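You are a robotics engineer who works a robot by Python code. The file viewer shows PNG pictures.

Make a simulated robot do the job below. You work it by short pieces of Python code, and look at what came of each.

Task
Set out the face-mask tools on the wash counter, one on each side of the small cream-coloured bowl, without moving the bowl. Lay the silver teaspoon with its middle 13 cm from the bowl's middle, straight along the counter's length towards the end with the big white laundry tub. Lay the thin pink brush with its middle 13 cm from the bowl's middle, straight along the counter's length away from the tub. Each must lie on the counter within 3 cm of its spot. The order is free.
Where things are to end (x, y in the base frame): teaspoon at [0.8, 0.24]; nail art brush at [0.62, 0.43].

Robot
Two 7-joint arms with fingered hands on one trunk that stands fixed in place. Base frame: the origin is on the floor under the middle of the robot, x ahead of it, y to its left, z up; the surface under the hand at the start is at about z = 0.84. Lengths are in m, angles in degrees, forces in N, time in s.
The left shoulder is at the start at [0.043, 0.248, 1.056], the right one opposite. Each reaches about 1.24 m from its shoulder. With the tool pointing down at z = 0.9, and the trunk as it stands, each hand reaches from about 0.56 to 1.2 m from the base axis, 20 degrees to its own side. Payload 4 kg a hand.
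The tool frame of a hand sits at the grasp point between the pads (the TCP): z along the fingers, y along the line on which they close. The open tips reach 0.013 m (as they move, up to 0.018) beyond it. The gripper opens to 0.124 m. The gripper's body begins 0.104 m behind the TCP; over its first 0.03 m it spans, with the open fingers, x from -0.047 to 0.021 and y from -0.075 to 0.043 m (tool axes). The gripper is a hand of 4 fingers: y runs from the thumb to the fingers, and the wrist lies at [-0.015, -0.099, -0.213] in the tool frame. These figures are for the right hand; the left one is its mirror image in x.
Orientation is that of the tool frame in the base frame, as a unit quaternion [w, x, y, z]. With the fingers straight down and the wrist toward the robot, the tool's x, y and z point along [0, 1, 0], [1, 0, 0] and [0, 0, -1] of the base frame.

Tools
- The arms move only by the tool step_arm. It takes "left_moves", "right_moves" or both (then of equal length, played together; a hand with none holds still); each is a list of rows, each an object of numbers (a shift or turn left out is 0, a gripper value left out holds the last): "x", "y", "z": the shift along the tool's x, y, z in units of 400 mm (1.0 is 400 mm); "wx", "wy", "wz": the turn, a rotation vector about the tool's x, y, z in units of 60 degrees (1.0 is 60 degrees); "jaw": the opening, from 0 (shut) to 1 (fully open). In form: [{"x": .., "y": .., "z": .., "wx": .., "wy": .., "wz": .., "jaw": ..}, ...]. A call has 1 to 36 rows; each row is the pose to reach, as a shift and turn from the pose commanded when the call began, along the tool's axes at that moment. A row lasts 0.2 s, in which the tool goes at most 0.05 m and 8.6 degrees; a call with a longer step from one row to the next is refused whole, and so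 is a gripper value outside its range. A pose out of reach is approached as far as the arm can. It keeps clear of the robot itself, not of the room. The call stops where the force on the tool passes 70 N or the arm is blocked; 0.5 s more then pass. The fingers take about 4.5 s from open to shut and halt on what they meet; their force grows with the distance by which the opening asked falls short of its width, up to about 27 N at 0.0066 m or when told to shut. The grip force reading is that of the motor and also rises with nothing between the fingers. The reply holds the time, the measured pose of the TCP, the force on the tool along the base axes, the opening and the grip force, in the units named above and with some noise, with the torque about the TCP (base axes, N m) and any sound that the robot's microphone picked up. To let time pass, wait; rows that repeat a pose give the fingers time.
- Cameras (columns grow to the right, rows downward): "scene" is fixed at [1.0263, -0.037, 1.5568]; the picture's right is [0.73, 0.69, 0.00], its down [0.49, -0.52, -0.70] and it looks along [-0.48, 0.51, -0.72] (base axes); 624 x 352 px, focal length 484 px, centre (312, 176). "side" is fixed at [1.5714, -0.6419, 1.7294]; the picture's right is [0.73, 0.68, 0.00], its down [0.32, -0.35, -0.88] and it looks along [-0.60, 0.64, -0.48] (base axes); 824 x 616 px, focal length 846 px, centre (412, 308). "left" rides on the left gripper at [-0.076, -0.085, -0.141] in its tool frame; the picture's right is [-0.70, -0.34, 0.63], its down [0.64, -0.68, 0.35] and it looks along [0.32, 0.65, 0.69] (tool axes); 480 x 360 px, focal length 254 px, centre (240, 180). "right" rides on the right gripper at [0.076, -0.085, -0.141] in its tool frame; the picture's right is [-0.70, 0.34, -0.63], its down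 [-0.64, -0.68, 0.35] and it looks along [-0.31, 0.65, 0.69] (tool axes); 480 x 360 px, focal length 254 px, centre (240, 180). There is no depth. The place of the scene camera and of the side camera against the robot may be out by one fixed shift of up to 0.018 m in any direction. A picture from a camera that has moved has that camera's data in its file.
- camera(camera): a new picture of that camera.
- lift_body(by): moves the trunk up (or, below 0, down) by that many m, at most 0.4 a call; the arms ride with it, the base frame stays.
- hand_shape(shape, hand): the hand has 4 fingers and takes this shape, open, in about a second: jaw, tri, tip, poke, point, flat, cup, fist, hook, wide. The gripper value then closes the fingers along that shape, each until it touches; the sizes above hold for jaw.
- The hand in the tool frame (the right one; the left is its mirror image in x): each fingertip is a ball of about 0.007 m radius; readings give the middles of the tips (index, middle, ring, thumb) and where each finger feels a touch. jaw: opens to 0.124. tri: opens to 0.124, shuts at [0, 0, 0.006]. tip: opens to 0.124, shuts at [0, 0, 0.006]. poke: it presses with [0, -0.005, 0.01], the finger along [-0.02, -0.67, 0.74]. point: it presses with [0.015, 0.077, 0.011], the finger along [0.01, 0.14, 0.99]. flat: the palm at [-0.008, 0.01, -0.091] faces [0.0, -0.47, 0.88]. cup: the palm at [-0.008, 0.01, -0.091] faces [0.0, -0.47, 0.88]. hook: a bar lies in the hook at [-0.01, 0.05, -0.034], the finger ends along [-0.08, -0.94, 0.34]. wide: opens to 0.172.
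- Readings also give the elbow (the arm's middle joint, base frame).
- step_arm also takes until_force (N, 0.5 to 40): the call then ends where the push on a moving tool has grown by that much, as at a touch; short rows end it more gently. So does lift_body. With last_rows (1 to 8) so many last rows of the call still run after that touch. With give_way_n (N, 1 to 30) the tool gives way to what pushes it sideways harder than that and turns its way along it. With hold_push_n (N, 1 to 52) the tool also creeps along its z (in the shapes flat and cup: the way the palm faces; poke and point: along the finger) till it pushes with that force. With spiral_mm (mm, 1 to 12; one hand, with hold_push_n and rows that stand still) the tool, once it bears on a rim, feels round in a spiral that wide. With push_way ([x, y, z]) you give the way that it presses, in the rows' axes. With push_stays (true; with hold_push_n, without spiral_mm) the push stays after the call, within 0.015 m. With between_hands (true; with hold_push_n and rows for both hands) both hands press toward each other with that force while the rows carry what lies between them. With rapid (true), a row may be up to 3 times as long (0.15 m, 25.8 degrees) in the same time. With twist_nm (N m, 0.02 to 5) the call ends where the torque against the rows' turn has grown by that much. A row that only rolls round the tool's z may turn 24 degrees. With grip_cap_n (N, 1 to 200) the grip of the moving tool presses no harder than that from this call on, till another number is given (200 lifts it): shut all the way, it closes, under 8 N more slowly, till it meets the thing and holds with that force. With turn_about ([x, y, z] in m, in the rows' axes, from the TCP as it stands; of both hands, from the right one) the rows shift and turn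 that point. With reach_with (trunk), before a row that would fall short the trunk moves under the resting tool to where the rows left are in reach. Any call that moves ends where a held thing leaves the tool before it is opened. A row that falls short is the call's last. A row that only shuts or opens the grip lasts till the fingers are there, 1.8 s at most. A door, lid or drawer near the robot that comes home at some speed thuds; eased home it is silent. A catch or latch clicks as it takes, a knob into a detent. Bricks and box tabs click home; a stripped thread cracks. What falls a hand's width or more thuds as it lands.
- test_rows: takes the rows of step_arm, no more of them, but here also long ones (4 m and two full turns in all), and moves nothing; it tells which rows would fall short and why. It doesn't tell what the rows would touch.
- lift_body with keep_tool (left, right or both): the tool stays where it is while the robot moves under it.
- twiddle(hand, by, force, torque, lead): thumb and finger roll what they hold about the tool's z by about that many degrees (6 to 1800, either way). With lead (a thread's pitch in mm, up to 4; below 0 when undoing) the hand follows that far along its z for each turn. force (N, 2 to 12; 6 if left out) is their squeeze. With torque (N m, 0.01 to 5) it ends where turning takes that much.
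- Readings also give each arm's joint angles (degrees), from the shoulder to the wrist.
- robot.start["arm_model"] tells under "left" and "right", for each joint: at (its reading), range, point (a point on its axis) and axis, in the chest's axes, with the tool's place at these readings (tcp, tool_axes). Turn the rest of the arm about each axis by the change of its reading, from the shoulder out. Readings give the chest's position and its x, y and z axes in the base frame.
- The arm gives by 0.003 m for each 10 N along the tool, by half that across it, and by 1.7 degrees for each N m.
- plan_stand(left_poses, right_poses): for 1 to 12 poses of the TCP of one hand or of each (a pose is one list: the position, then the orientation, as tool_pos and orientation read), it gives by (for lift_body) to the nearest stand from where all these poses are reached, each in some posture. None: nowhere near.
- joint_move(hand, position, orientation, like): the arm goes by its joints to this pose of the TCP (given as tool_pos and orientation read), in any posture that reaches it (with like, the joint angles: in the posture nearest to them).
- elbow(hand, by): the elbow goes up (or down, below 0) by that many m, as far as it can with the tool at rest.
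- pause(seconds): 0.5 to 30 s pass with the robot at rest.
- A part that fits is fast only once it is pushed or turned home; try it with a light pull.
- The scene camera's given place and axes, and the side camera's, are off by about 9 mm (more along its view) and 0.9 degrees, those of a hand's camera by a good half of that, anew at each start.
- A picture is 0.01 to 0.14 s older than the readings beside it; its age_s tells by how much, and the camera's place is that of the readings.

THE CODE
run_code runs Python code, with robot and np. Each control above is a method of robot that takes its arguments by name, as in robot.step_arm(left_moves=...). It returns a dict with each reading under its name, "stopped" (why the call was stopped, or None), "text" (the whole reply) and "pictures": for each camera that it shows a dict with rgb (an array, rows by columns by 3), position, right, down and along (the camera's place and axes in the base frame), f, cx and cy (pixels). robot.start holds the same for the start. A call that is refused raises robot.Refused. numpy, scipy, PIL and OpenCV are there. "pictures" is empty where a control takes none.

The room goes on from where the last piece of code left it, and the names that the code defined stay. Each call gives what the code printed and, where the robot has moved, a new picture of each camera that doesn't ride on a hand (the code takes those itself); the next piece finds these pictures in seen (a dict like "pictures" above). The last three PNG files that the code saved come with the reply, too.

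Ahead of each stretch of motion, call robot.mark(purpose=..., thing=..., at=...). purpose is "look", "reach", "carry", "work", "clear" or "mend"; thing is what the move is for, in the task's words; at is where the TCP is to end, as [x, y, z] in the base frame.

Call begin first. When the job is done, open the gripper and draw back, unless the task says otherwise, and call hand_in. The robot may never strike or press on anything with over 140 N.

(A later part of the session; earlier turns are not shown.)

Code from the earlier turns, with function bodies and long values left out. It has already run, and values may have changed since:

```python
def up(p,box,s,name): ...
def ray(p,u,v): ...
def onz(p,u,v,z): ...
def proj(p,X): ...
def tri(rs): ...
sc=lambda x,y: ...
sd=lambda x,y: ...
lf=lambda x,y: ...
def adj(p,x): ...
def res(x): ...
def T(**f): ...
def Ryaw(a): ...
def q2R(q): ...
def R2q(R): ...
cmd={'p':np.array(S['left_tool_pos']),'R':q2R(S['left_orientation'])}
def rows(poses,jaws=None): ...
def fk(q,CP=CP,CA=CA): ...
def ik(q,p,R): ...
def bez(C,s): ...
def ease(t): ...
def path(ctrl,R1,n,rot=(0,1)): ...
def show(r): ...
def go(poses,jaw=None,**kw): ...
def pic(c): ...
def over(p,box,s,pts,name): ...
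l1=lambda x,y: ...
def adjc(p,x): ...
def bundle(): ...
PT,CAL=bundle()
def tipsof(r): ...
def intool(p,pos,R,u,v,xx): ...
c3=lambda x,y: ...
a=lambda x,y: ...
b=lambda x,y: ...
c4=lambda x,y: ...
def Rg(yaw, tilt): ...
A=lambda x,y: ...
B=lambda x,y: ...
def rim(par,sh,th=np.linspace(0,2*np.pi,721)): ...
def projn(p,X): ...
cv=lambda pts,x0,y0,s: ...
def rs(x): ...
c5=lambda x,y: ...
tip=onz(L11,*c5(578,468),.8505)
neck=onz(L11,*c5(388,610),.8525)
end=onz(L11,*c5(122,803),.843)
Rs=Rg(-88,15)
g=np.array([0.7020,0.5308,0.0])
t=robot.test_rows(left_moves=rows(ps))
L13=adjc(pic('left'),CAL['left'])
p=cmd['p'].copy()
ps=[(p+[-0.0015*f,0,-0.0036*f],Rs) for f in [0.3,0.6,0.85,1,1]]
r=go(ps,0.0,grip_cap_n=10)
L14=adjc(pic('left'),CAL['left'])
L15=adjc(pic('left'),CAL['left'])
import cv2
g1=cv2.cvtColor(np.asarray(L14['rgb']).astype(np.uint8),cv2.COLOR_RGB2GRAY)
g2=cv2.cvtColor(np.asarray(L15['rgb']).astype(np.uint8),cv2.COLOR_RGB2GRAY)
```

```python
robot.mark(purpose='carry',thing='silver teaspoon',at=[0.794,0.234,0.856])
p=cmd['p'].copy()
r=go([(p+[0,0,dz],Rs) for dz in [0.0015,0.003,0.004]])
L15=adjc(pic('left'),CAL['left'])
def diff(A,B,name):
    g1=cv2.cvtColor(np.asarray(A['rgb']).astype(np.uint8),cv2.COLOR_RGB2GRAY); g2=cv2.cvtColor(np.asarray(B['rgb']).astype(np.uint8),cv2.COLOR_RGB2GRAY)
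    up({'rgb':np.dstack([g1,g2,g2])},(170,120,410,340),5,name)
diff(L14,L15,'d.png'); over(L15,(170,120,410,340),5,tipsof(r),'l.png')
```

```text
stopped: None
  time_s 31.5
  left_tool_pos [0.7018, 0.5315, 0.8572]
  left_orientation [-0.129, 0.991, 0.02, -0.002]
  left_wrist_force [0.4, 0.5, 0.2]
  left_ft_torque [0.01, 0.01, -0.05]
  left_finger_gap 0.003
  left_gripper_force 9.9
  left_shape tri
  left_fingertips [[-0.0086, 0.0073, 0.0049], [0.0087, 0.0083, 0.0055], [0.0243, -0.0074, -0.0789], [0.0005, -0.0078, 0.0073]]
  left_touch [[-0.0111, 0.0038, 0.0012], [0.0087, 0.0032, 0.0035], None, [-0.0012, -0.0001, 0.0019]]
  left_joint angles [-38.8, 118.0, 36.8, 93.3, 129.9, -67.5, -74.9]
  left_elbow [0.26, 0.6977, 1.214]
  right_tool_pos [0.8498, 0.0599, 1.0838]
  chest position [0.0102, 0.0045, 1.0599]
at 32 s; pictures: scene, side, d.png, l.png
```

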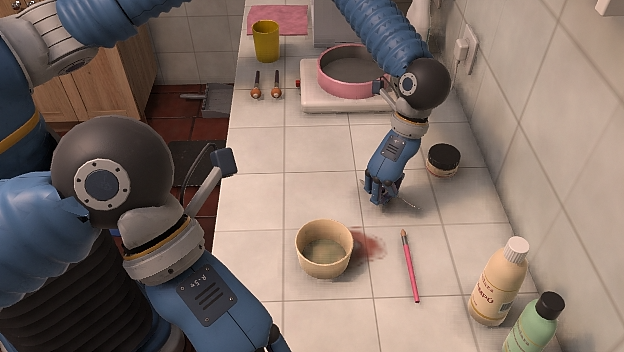

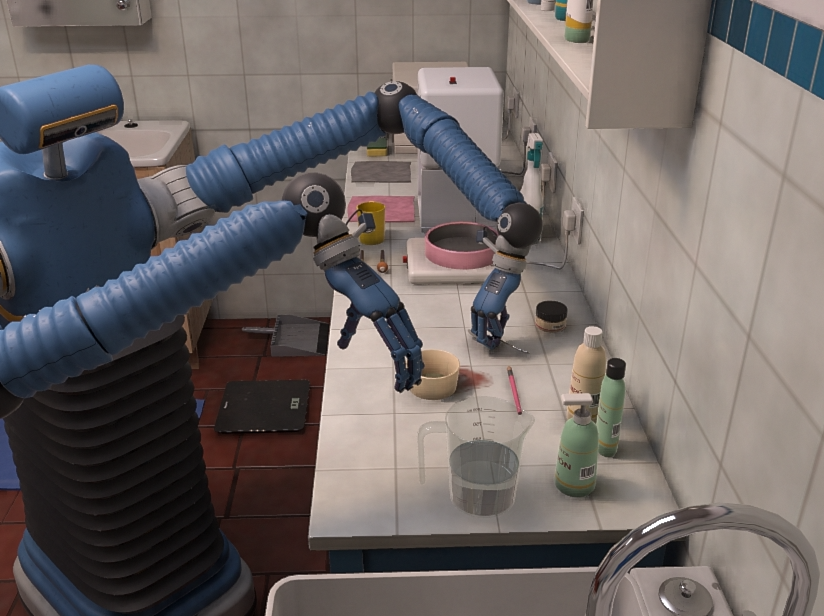

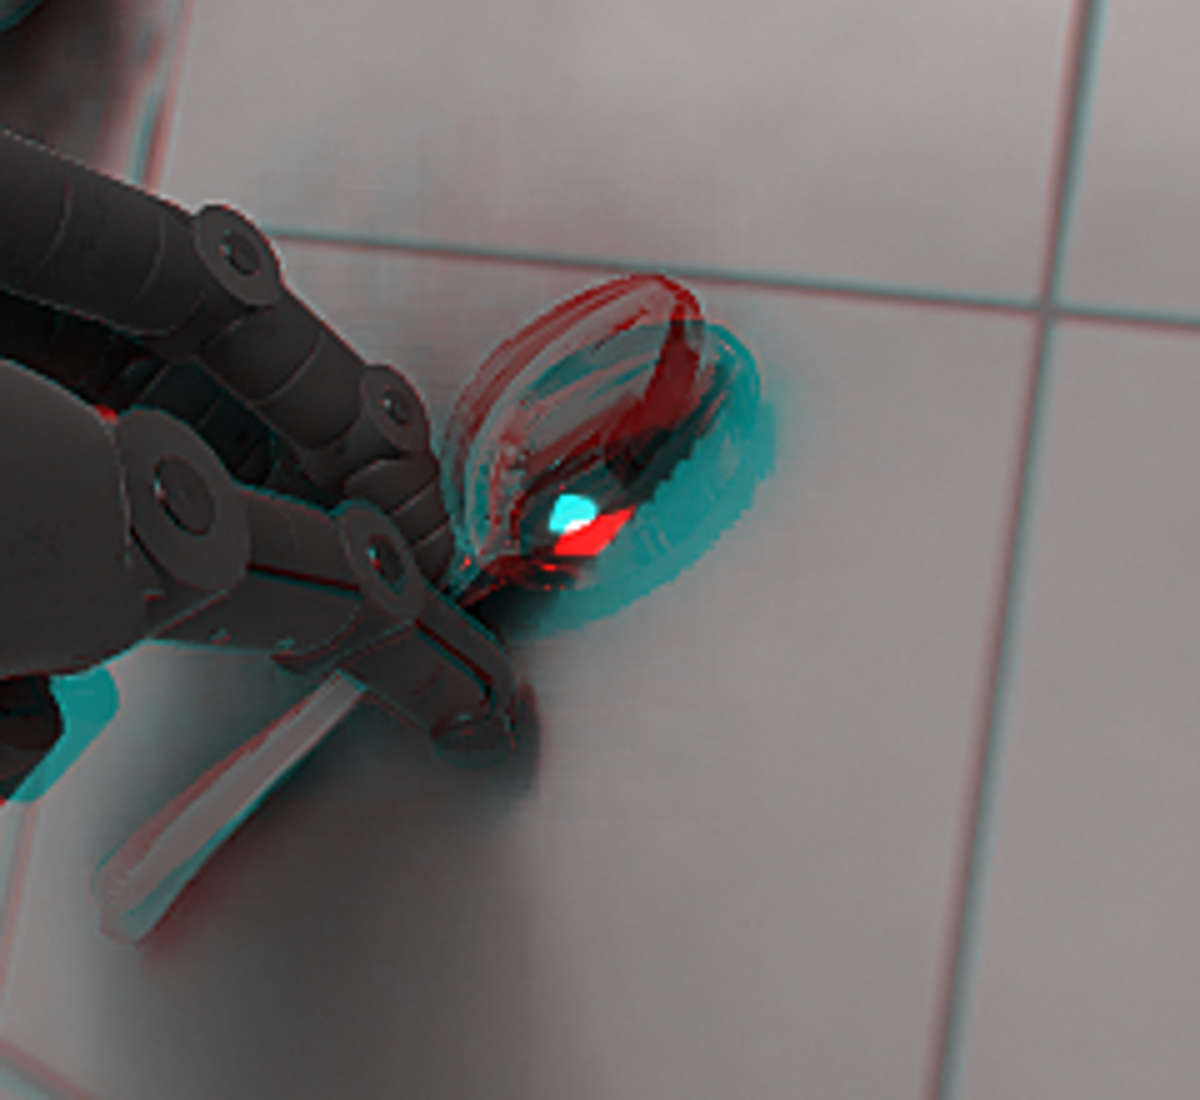

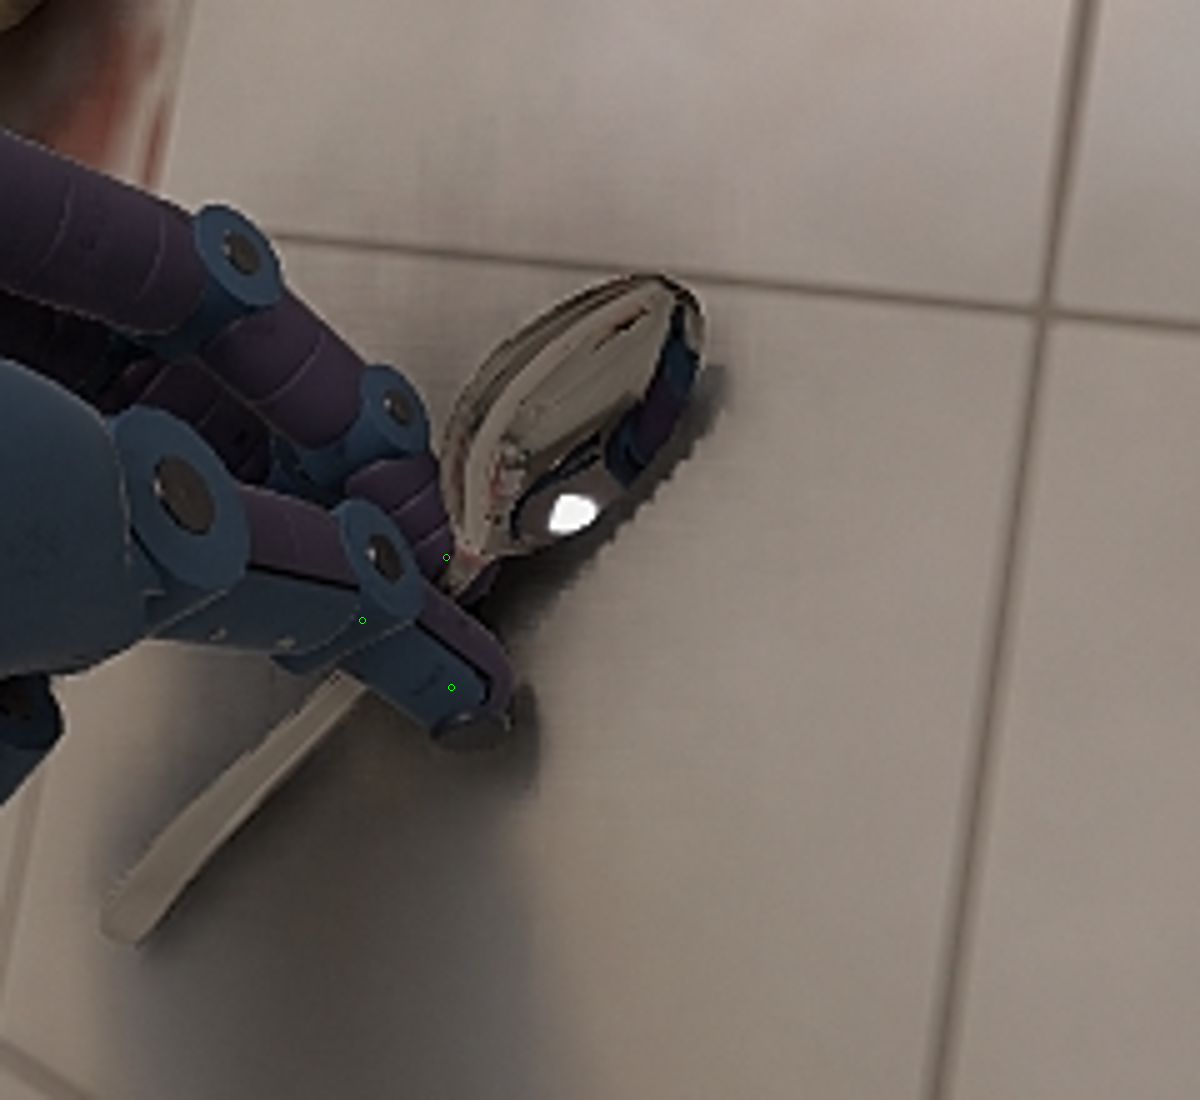

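```python
U=np.array([1,-1,0])/2**.5; Vv=np.array([1,1,0])/2**.5
uv=lambda u,v,z:U*u+Vv*v+[0,0,z]
tg=np.array([0.790,0.237,0.0])
R1=Rg(-47,15)
ps=path([uv(0.22,0.872,0.858),uv(0.39,0.885,0.858),tg+[0,0,0.858]],R1,20,(0.5,0.95))
zs=np.interp(np.arange(1,21),[0,1,2,3,4,5,6,14,16,18,19,20],[cmd['p'][2],.861,.867,.874,.880,.884,.885,.885,.882,.874,.870,.868])
ps=[(np.r_[p[:2],z],R) for (p,R),z in zip(ps,zs)]
OB={'bowl':([0.711,0.333],.049),'shampoo':([0.971,0.437],.032),'jug':([0.969,0.165],.068),'green':([1.04,.398],.025)}
for p,R in ps:
    pts=[p+R[:,0]*s_+R[:,1]*w for s_ in np.linspace(-.062,.082,13) for w in(-.012,.012)]+[p+R@np.array(t) for t in [(0.047,0.06,-0.05),(-0.024,0.06,-0.05),(0,-0.03,-0.03)]]
    print(p,{k:round(min(np.linalg.norm(q[:2]-c) for q in pts)-rad,3) for k,(c,rad) in OB.items()})
print(robot.test_rows(left_moves=rows(ps))['text'])
```

```text
[0.7043 0.5298 0.861 ] {'bowl': np.float64(0.079), 'shampoo': np.float64(0.171), 'jug': np.float64(0.298), 'green': np.float64(0.257)}
[0.7089 0.5252 0.867 ] {'bowl': np.float64(0.074), 'shampoo': np.float64(0.165), 'jug': np.float64(0.291), 'green': np.float64(0.251)}
[0.7163 0.5177 0.874 ] {'bowl': np.float64(0.065), 'shampoo': np.float64(0.155), 'jug': np.float64(0.281), 'green': np.float64(0.241)}
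[0.7266 0.5076 0.88  ] {'bowl': np.float64(0.054), 'shampoo': np.float64(0.141), 'jug': np.float64(0.267), 'green': np.float64(0.227)}
[0.7392 0.4949 0.884 ] {'bowl': np.float64(0.041), 'shampoo': np.float64(0.125), 'jug': np.float64(0.249), 'green': np.float64(0.211)}
[0.7538 0.4798 0.885 ] {'bowl': np.float64(0.029), 'shampoo': np.float64(0.107), 'jug': np.float64(0.228), 'green': np.float64(0.192)}
[0.7696 0.4624 0.885 ] {'bowl': np.float64(0.02), 'shampoo': np.float64(0.088), 'jug': np.float64(0.205), 'green': np.float64(0.171)}
[0.7859 0.4428 0.885 ] {'bowl': np.float64(0.017), 'shampoo': np.float64(0.071), 'jug': np.float64(0.18), 'green': np.float64(0.15)}
[0.8017 0.4211 0.885 ] {'bowl': np.float64(0.022), 'shampoo': np.float64(0.056), 'jug': np.float64(0.153), 'green': np.float64(0.132)}
[0.8157 0.3974 0.885 ] {'bowl': np.float64(0.018), 'shampoo': np.float64(0.046), 'jug': np.float64(0.125), 'green': np.float64(0.117)}
[0.8265 0.3721 0.885 ] {'bowl': np.float64(0.01), 'shampoo': np.float64(0.048), 'jug': np.float64(0.098), 'green': np.float64(0.108)}
[0.8326 0.346  0.885 ] {'bowl': np.float64(0.012), 'shampoo': np.float64(0.059), 'jug': np.float64(0.074), 'green': np.float64(0.106)}
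[0.8332 0.3206 0.885 ] {'bowl': np.float64(0.012), 'shampoo': np.float64(0.074), 'jug': np.float64(0.054), 'green': np.float64(0.113)}
[0.8286 0.2976 0.885 ] {'bowl': np.float64(0.022), 'shampoo': np.float64(0.091), 'jug': np.float64(0.041), 'green': np.float64(0.126)}
[0.8206 0.2782 0.8835] {'bowl': np.float64(0.038), 'shampoo': np.float64(0.107), 'jug': np.float64(0.035), 'green': np.float64(0.143)}
[0.8114 0.2628 0.882 ] {'bowl': np.float64(0.053), 'shampoo': np.float64(0.122), 'jug': np.float64(0.034), 'green': np.float64(0.158)}
[0.8028 0.2512 0.878 ] {'bowl': np.float64(0.053), 'shampoo': np.float64(0.136), 'jug': np.float64(0.036), 'green': np.float64(0.171)}
[0.7959 0.2432 0.874 ] {'bowl': np.float64(0.053), 'shampoo': np.float64(0.146), 'jug': np.float64(0.039), 'green': np.float64(0.181)}
[0.7915 0.2385 0.87  ] {'bowl': np.float64(0.054), 'shampoo': np.float64(0.153), 'jug': np.float64(0.041), 'green': np.float64(0.188)}
[0.79  0.237 0.868] {'bowl': np.float64(0.054), 'shampoo': np.float64(0.155), 'jug': np.float64(0.042), 'green': np.float64(0.19)}
every row is in reach
left fingertips at the last pose, as now bent (base frame): [[0.787, 0.226, 0.862], [0.8, 0.238, 0.861], [0.816, 0.243, 0.946], [0.784, 0.243, 0.863]]
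at 32 s; pictures: scene, side
```

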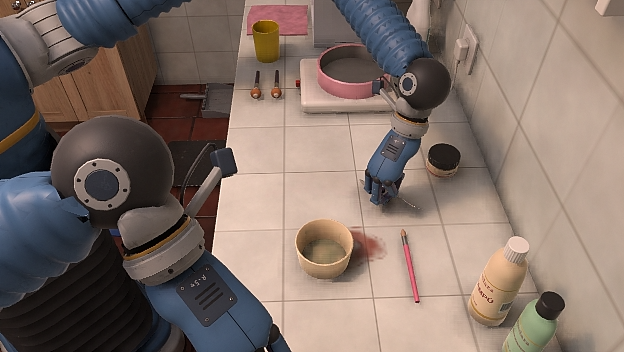

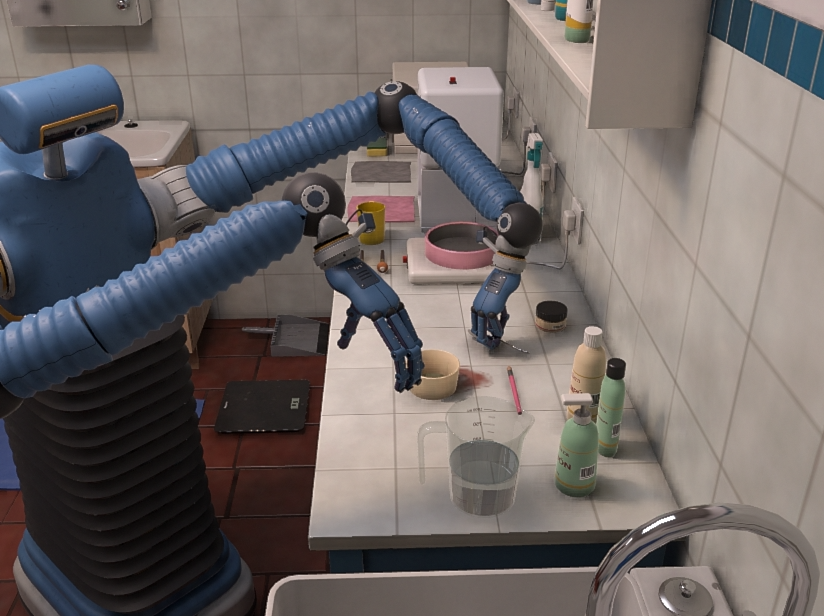

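```python
n=22
ps=path([uv(0.25,0.895,0.858),uv(0.40,0.90,0.858),tg+[0,0,0.858]],R1,n,(0.35,0.85))
zs=np.interp(np.arange(1,n+1),[0,1,2,3,4,5,6,15,17,19,21,22],[cmd['p'][2],.861,.867,.875,.882,.886,.888,.888,.885,.877,.870,.868])
ps=[(np.r_[p[:2],z],R) for (p,R),z in zip(ps,zs)]
cl={k:9 for k in OB}
for p,R in ps:
    pts=[p+R[:,0]*s_+R[:,1]*w for s_ in np.linspace(-.062,.082,13) for w in(-.012,.012)]+[p+R@np.array(t) for t in [(0.047,0.06,-0.05),(-0.024,0.06,-0.05),(0,-0.03,-0.03)]]
    for k,(c,rad) in OB.items(): cl[k]=min(cl[k],float(min(np.linalg.norm(q[:2]-c) for q in pts)-rad))
print(cl); assert min(cl.values())>0.018
r=go(ps)
L16=adjc(pic('left'),CAL['left']); diff(L15,L16,'d.png'); over(L16,(0,0,480,360),2,tipsof(r),'l.png')
```

```text
{'bowl': 0.026779362869083556, 'shampoo': 0.025745681698223583, 'jug': 0.036767685412730164, 'green': 0.08924296860563638}
stopped: None
  time_s 36.3
  left_tool_pos [0.7881, 0.2363, 0.8675]
  left_orientation [-0.123, 0.922, 0.364, -0.047]
  left_wrist_force [-0.9, -0.3, -1.2]
  left_ft_torque [0.02, -0.03, 0.0]
  left_finger_gap 0.0007
  left_gripper_force 10.2
  left_shape tri
  left_fingertips [[-0.0086, 0.0073, 0.0049], [0.0088, 0.0068, 0.0042], [0.0232, -0.0056, -0.08], [0.0011, -0.0069, 0.0067]]
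  left_touch [[-0.0107, 0.0038, 0.0016], [0.0091, 0.003, 0.0039], None, [0.0, 0.0004, 0.002]]
  left_joint angles [-45.9, 142.1, 44.3, 95.9, 118.9, -45.3, -6.6]
  left_elbow [0.4057, 0.5478, 1.2785]
  right_tool_pos [0.8499, 0.0599, 1.0837]
  chest position [0.0104, 0.0022, 1.0592]
at 36 s; pictures: scene, side, d.png, l.png
```

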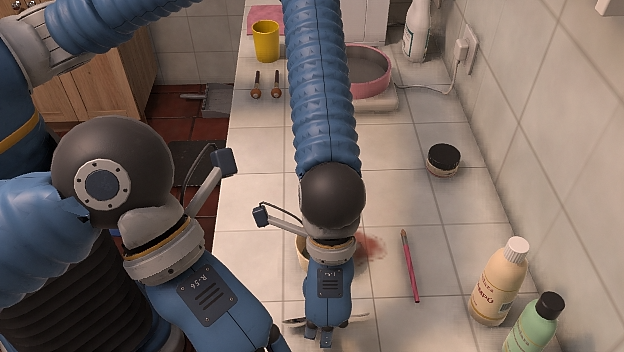

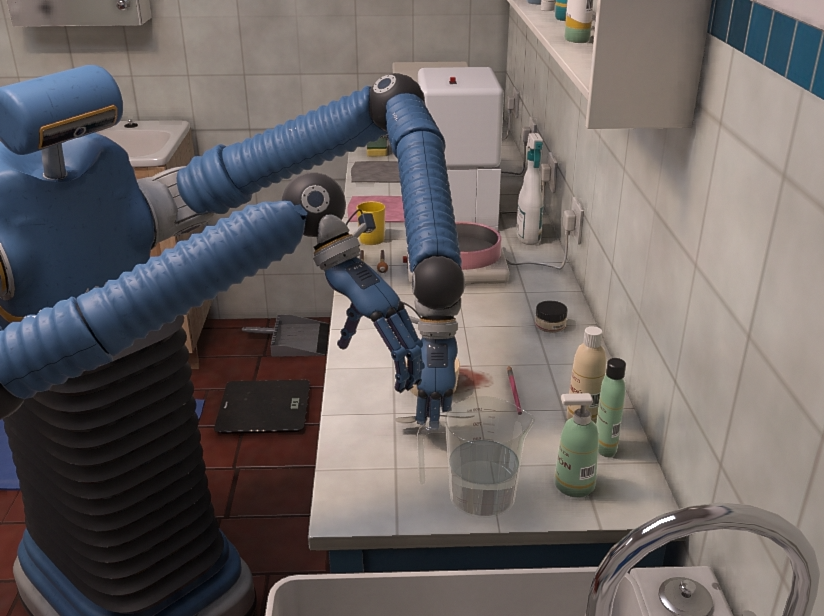

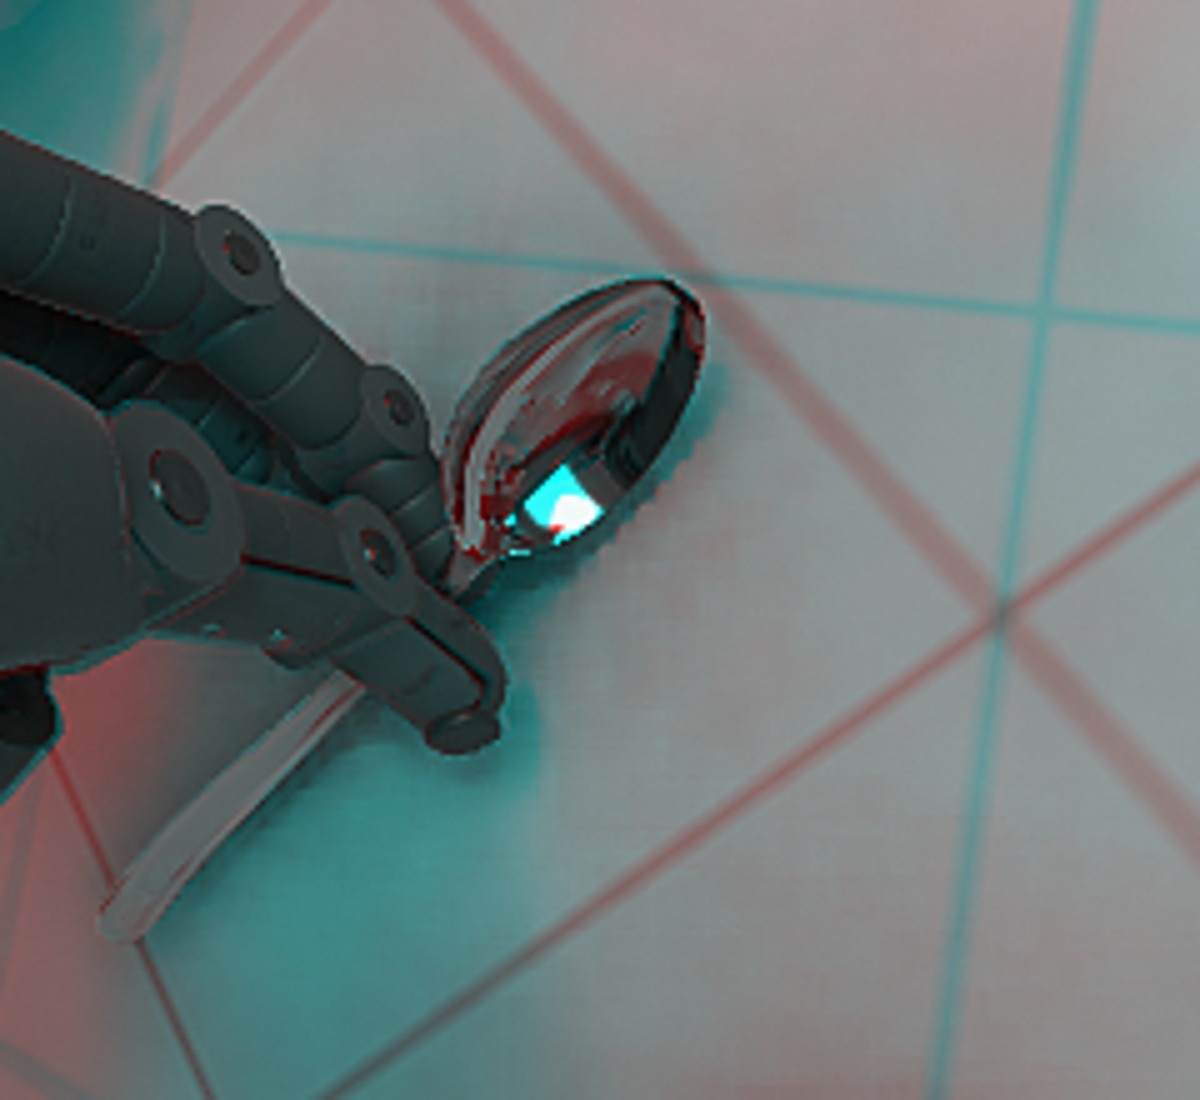

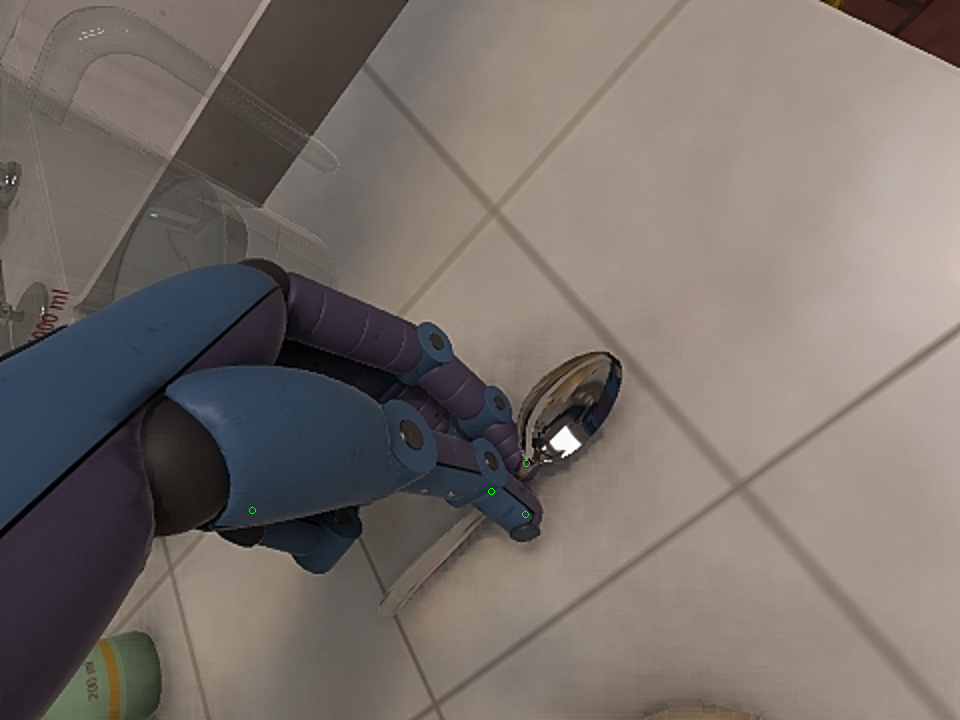

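```python
p=cmd['p'].copy()
r=go([(p+[0.001,0,-dz],R1) for dz in [0.004,0.008,0.010,0.0115,0.013,0.0145]],until_force=2); cmd['R']=R1
robot.mark(purpose='clear',thing='silver teaspoon',at=[0.79,0.237,0.90])
p=cmd['p'].copy()
r=go([(p+[0,0,0.0055*f],R1) for f in [0.2,0.4,0.6,0.75,0.9,1]],0.27)
L17=adjc(pic('left'),CAL['left']); over(L17,(170,120,410,340),5,tipsof(r),'l.png')
```

```text
stopped: None
  time_s 38.0
  left_tool_pos [0.7901, 0.2369, 0.8541]
  left_orientation [-0.123, 0.922, 0.365, -0.048]
  left_wrist_force [1.1, 0.2, 0.0]
  left_ft_torque [0.0, 0.01, -0.01]
  left_finger_gap 0.0015
  left_gripper_force 9.9
  left_shape tri
  left_fingertips [[-0.0088, 0.0066, 0.0035], [0.0088, 0.0068, 0.0042], [0.0232, -0.0056, -0.08], [-0.0004, -0.0076, 0.0057]]
  left_touch [[-0.0092, 0.0025, 0.0018], [0.0088, 0.0027, 0.0021], None, [-0.0001, 0.0001, 0.0024]]
  left_joint angles [-46.9, 142.2, 44.0, 95.8, 118.4, -44.3, -6.6]
  left_elbow [0.4088, 0.546, 1.2722]
  right_tool_pos [0.8499, 0.0599, 1.0837]
  chest position [0.0103, 0.0023, 1.0592]
stopped: None
  time_s 39.6
  left_tool_pos [0.7899, 0.2366, 0.8589]
  left_orientation [-0.123, 0.922, 0.364, -0.047]
  left_wrist_force [0.2, -0.4, 0.3]
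  left_ft_torque [-0.03, -0.01, 0.01]
  left_finger_gap 0.0343
  left_gripper_force 0.0
  left_shape tri
  left_fingertips [[-0.0089, 0.0241, 0.005], [0.0085, 0.0241, 0.0039], [0.0242, -0.0096, -0.0668], [-0.0003, -0.0255, 0.0075]]
  left_joint angles [-46.5, 142.2, 44.2, 95.9, 118.5, -44.6, -6.5]
  left_elbow [0.4095, 0.5438, 1.275]
  right_tool_pos [0.8498, 0.0599, 1.0838]
  chest position [0.0103, 0.0023, 1.0592]
at 40 s; pictures: scene, side, l.png
```

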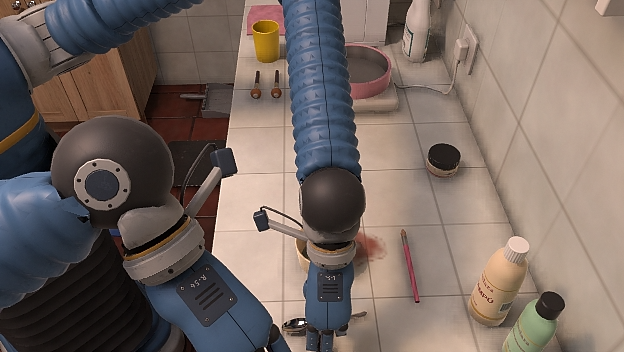

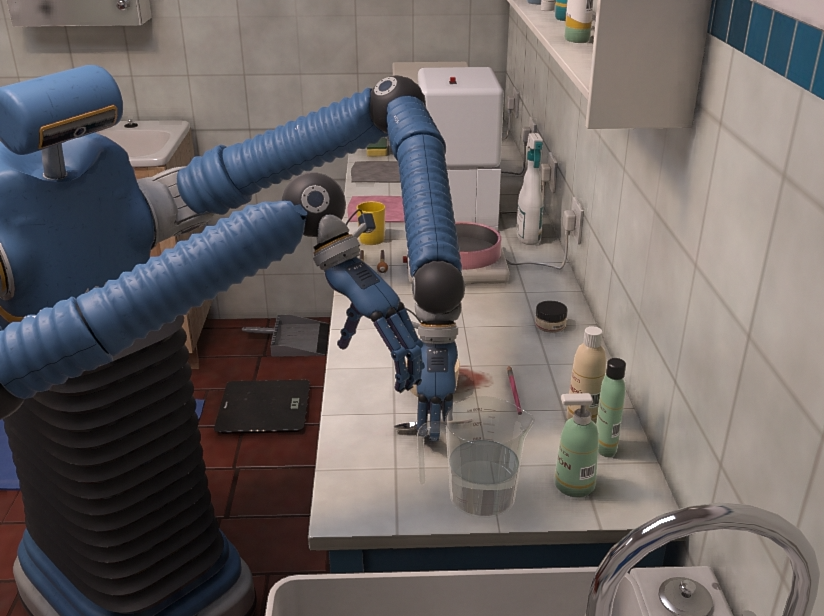

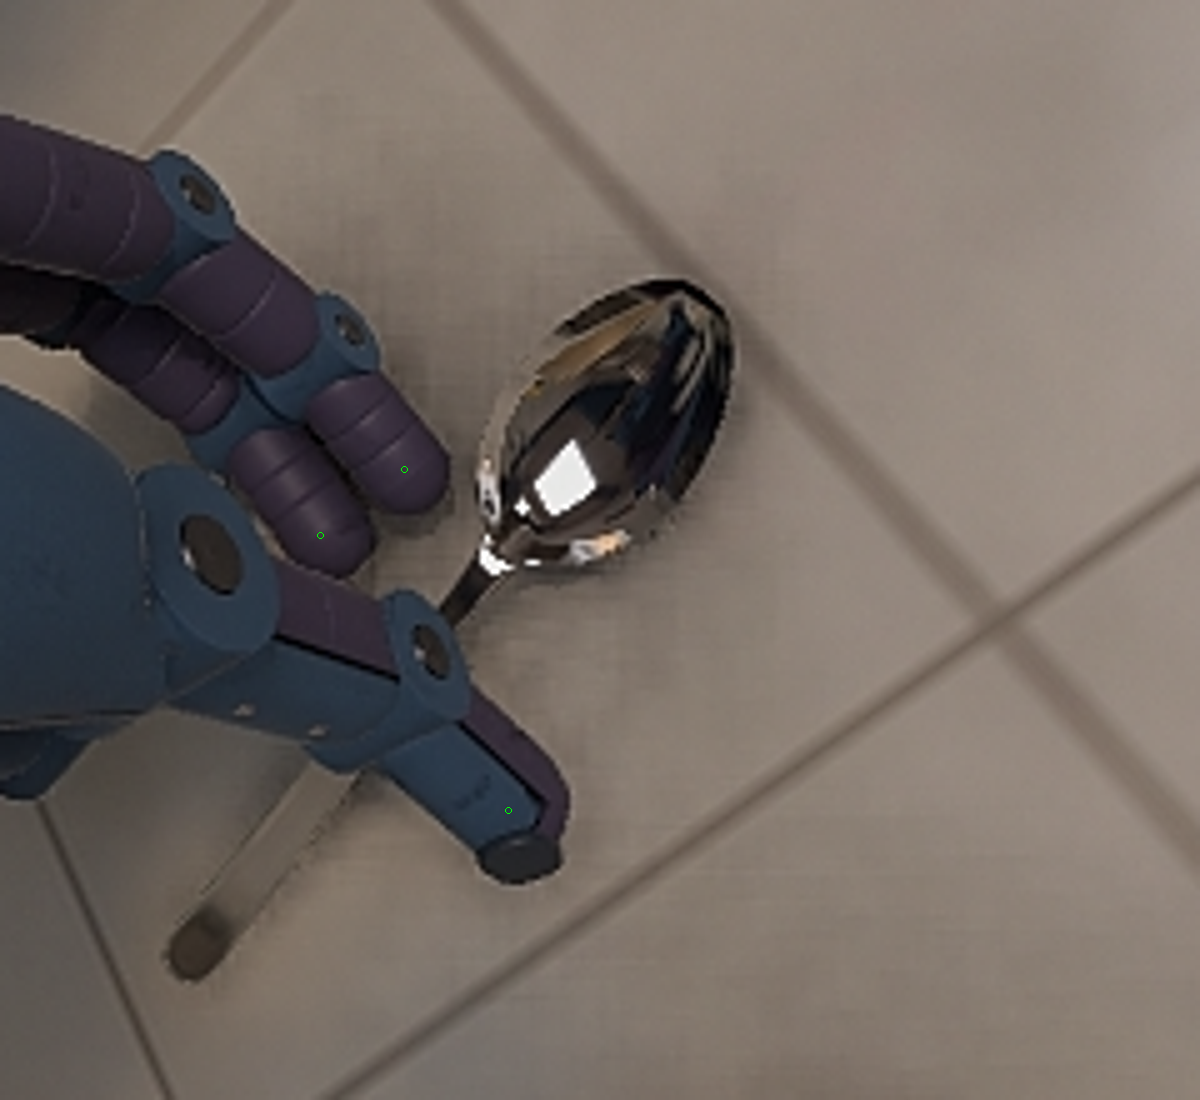

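```python
st,se=onz(L17,*c3(700,284),.8505),onz(L17,*c3(180,975),.843); print('spoon',st,se,(st+se)/2,np.linalg.norm(se-st))
assert np.linalg.norm((st+se)[:2]/2-[0.8,0.24])<0.02
bm=(PT['brush_tip']+PT['brush_end'])/2; d=PT['brush_tip']-PT['brush_end']; ba=np.degrees(np.arctan2(d[1],d[0])); print(bm,ba)
Rb=Rg(ba-90,5); g=np.r_[bm[:2],0]
p=cmd['p'].copy()
ps=path([p+[0,0,0.09],[0.80,0.26,0.93],g+[0,0,0.945],g+[0,0,0.872]],Rb,22,(0.15,0.95))
print(np.array([q for q,_ in ps]))
t=robot.test_rows(left_moves=rows(ps+[(g+[0,0,0.852],Rb)])); print(t['text'])
assert 'every row' in t['text']
robot.mark(purpose='reach',thing='thin pink brush',at=[float(g[0]),float(g[1]),0.853])
r=go(ps,[0.27]*8+[0.19]*14)
L18=adjc(pic('left'),CAL['left']); over(L18,(130,90,430,360),4,[PT['brush_tip'],PT['brush_end'],bm]+tipsof(r),'l.png')
```

```text
spoon [0.7552 0.1852 0.8505] [0.8319 0.299  0.843 ] [0.7935 0.2421 0.8468] 0.1375174698127502
[0.8309 0.4253 0.8466] 134.90542190034594
[[0.791  0.237  0.8604]
 [0.791  0.237  0.8644]
 [0.7911 0.2372 0.8711]
 [0.7913 0.2377 0.8802]
 [0.7917 0.2393 0.8915]
 [0.7928 0.2431 0.9043]
 [0.795  0.2519 0.9164]
 [0.7984 0.2659 0.9247]
 [0.8022 0.2828 0.9289]
 [0.8061 0.3009 0.9304]
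 [0.81   0.3195 0.9301]
 [0.8138 0.338  0.9283]
 [0.8174 0.356  0.9253]
 [0.8208 0.373  0.9211]
 [0.8239 0.3885 0.9156]
 [0.8264 0.4018 0.9088]
 [0.8285 0.4124 0.9008]
 [0.8298 0.4196 0.8921]
 [0.8306 0.4234 0.8839]
 [0.8308 0.4249 0.8774]
 [0.8309 0.4252 0.8734]
 [0.8309 0.4253 0.872 ]]
every row is in reach
left fingertips at the last pose, as now bent (base frame): [[0.853, 0.436, 0.845], [0.841, 0.448, 0.846], [0.81, 0.439, 0.92], [0.812, 0.407, 0.847]]
stopped: None
  time_s 44.5
  left_tool_pos [0.8297, 0.4241, 0.8719]
  left_orientation [-0.017, 0.384, 0.923, -0.037]
  left_wrist_force [0.1, 0.0, 0.3]
  left_ft_torque [0.03, 0.02, -0.01]
  left_finger_gap 0.0232
  left_gripper_force 0.0
  left_shape tri
  left_fingertips [[-0.0088, 0.0191, 0.0049], [0.0087, 0.0191, 0.0047], [0.0244, -0.0116, -0.0658], [0.0, -0.0191, 0.0069]]
  left_joint angles [-42.3, 135.5, 38.1, 96.0, 80.3, -64.6, 93.6]
  left_elbow [0.365, 0.5955, 1.2702]
  right_tool_pos [0.8498, 0.06, 1.0839]
  chest position [0.0097, 0.0036, 1.0589]
at 44 s; pictures: scene, side, l.png
```

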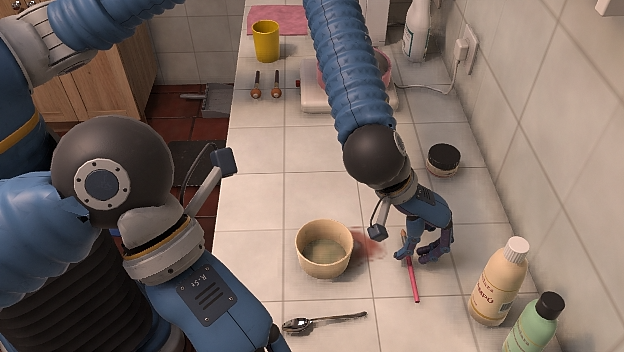

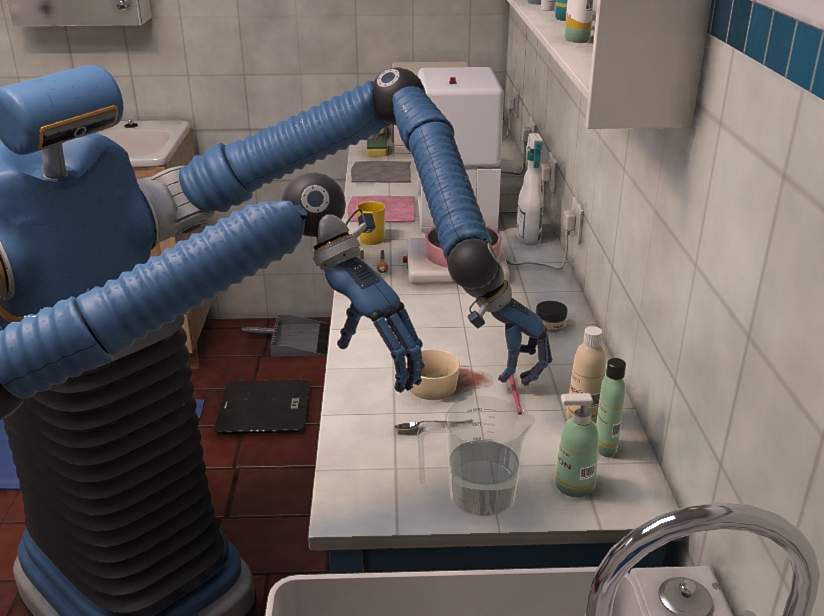

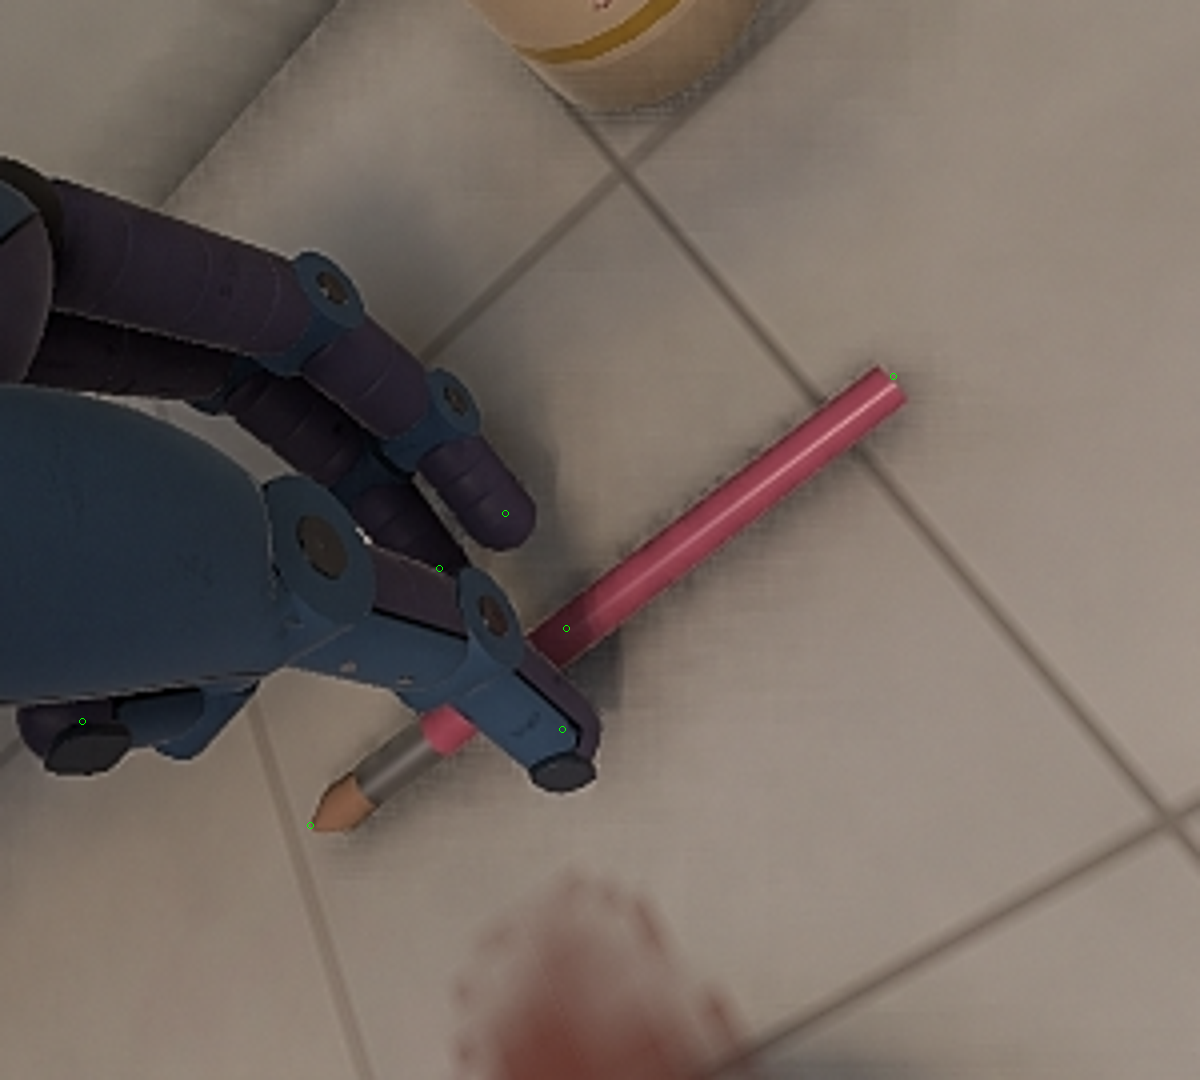

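```python
g2=g+[0.0005,0.0005,0]
r=go([(g2+[0,0,z],Rb) for z in [0.867,0.862,0.858,0.856,0.8545,0.8533,0.8521,0.851,0.850,0.849]],until_force=2.5); cmd['R']=Rb
p=cmd['p'].copy()
r=go([(p-[0,0,0.001*f],Rb) for f in [0.35,0.7,1,1]],0.0,grip_cap_n=8)
L19=adjc(pic('left'),CAL['left']); over(L19,(130,90,430,360),4,[PT['brush_tip'],PT['brush_end'],bm]+tipsof(r),'l.png')
up(pic('side'),(470,330,570,430),10,'a.png'); up(pic('scene'),(370,215,470,315),10,'b.png')
print(np.array(tipsof(r)))
```

```text
stopped: stopped in row 7 (left hand): the force on the tool changed by as much as was asked; the commanded pose now lies on the row's line, as far along as the tool got
  time_s 46.4
  left_tool_pos [0.8293, 0.4264, 0.8542]
  left_orientation [-0.017, 0.384, 0.923, -0.037]
  left_wrist_force [-0.6, 0.3, 1.0]
  left_ft_torque [0.0, 0.01, 0.02]
  left_finger_gap 0.0233
  left_gripper_force 0.1
  left_shape tri
  left_fingertips [[-0.0084, 0.0184, 0.0056], [0.0087, 0.0191, 0.0047], [0.0244, -0.0116, -0.0658], [0.0, -0.0191, 0.0069]]
  left_touch [[-0.0035, 0.0181, 0.0131], None, None, None]
  left_joint angles [-43.5, 135.6, 37.7, 95.9, 79.3, -63.5, 94.7]
  left_elbow [0.3692, 0.5962, 1.2688]
  right_tool_pos [0.8499, 0.0599, 1.0836]
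  chest position [0.0098, 0.0035, 1.0589]
stopped: None
  time_s 48.2
  left_tool_pos [0.8289, 0.4261, 0.8543]
  left_orientation [-0.017, 0.384, 0.923, -0.037]
  left_wrist_force [0.5, 1.0, 3.1]
  left_ft_torque [0.02, -0.02, -0.01]
  left_finger_gap 0.0051
  left_gripper_force 4.9
  left_shape tri
  left_fingertips [[-0.0088, 0.0088, 0.0056], [0.0081, 0.0085, 0.0057], [0.0241, -0.0102, -0.0741], [-0.0003, -0.0102, 0.0066]]
  left_touch [[-0.0088, 0.0035, 0.007], [0.0085, 0.004, 0.0068], None, [-0.0003, -0.0051, 0.0086]]
  left_joint angles [-43.5, 135.6, 37.7, 96.0, 79.3, -63.5, 94.7]
  left_elbow [0.3692, 0.5962, 1.2688]
  right_tool_pos [0.8498, 0.0599, 1.0838]
  chest position [0.0097, 0.0035, 1.059]
[[0.841  0.4257 0.848 ]
 [0.8289 0.4375 0.848 ]
 [0.8091 0.4401 0.9291]
 [0.8215 0.4184 0.8485]]
at 48 s; pictures: scene, side, l.png, a.png, b.png
```

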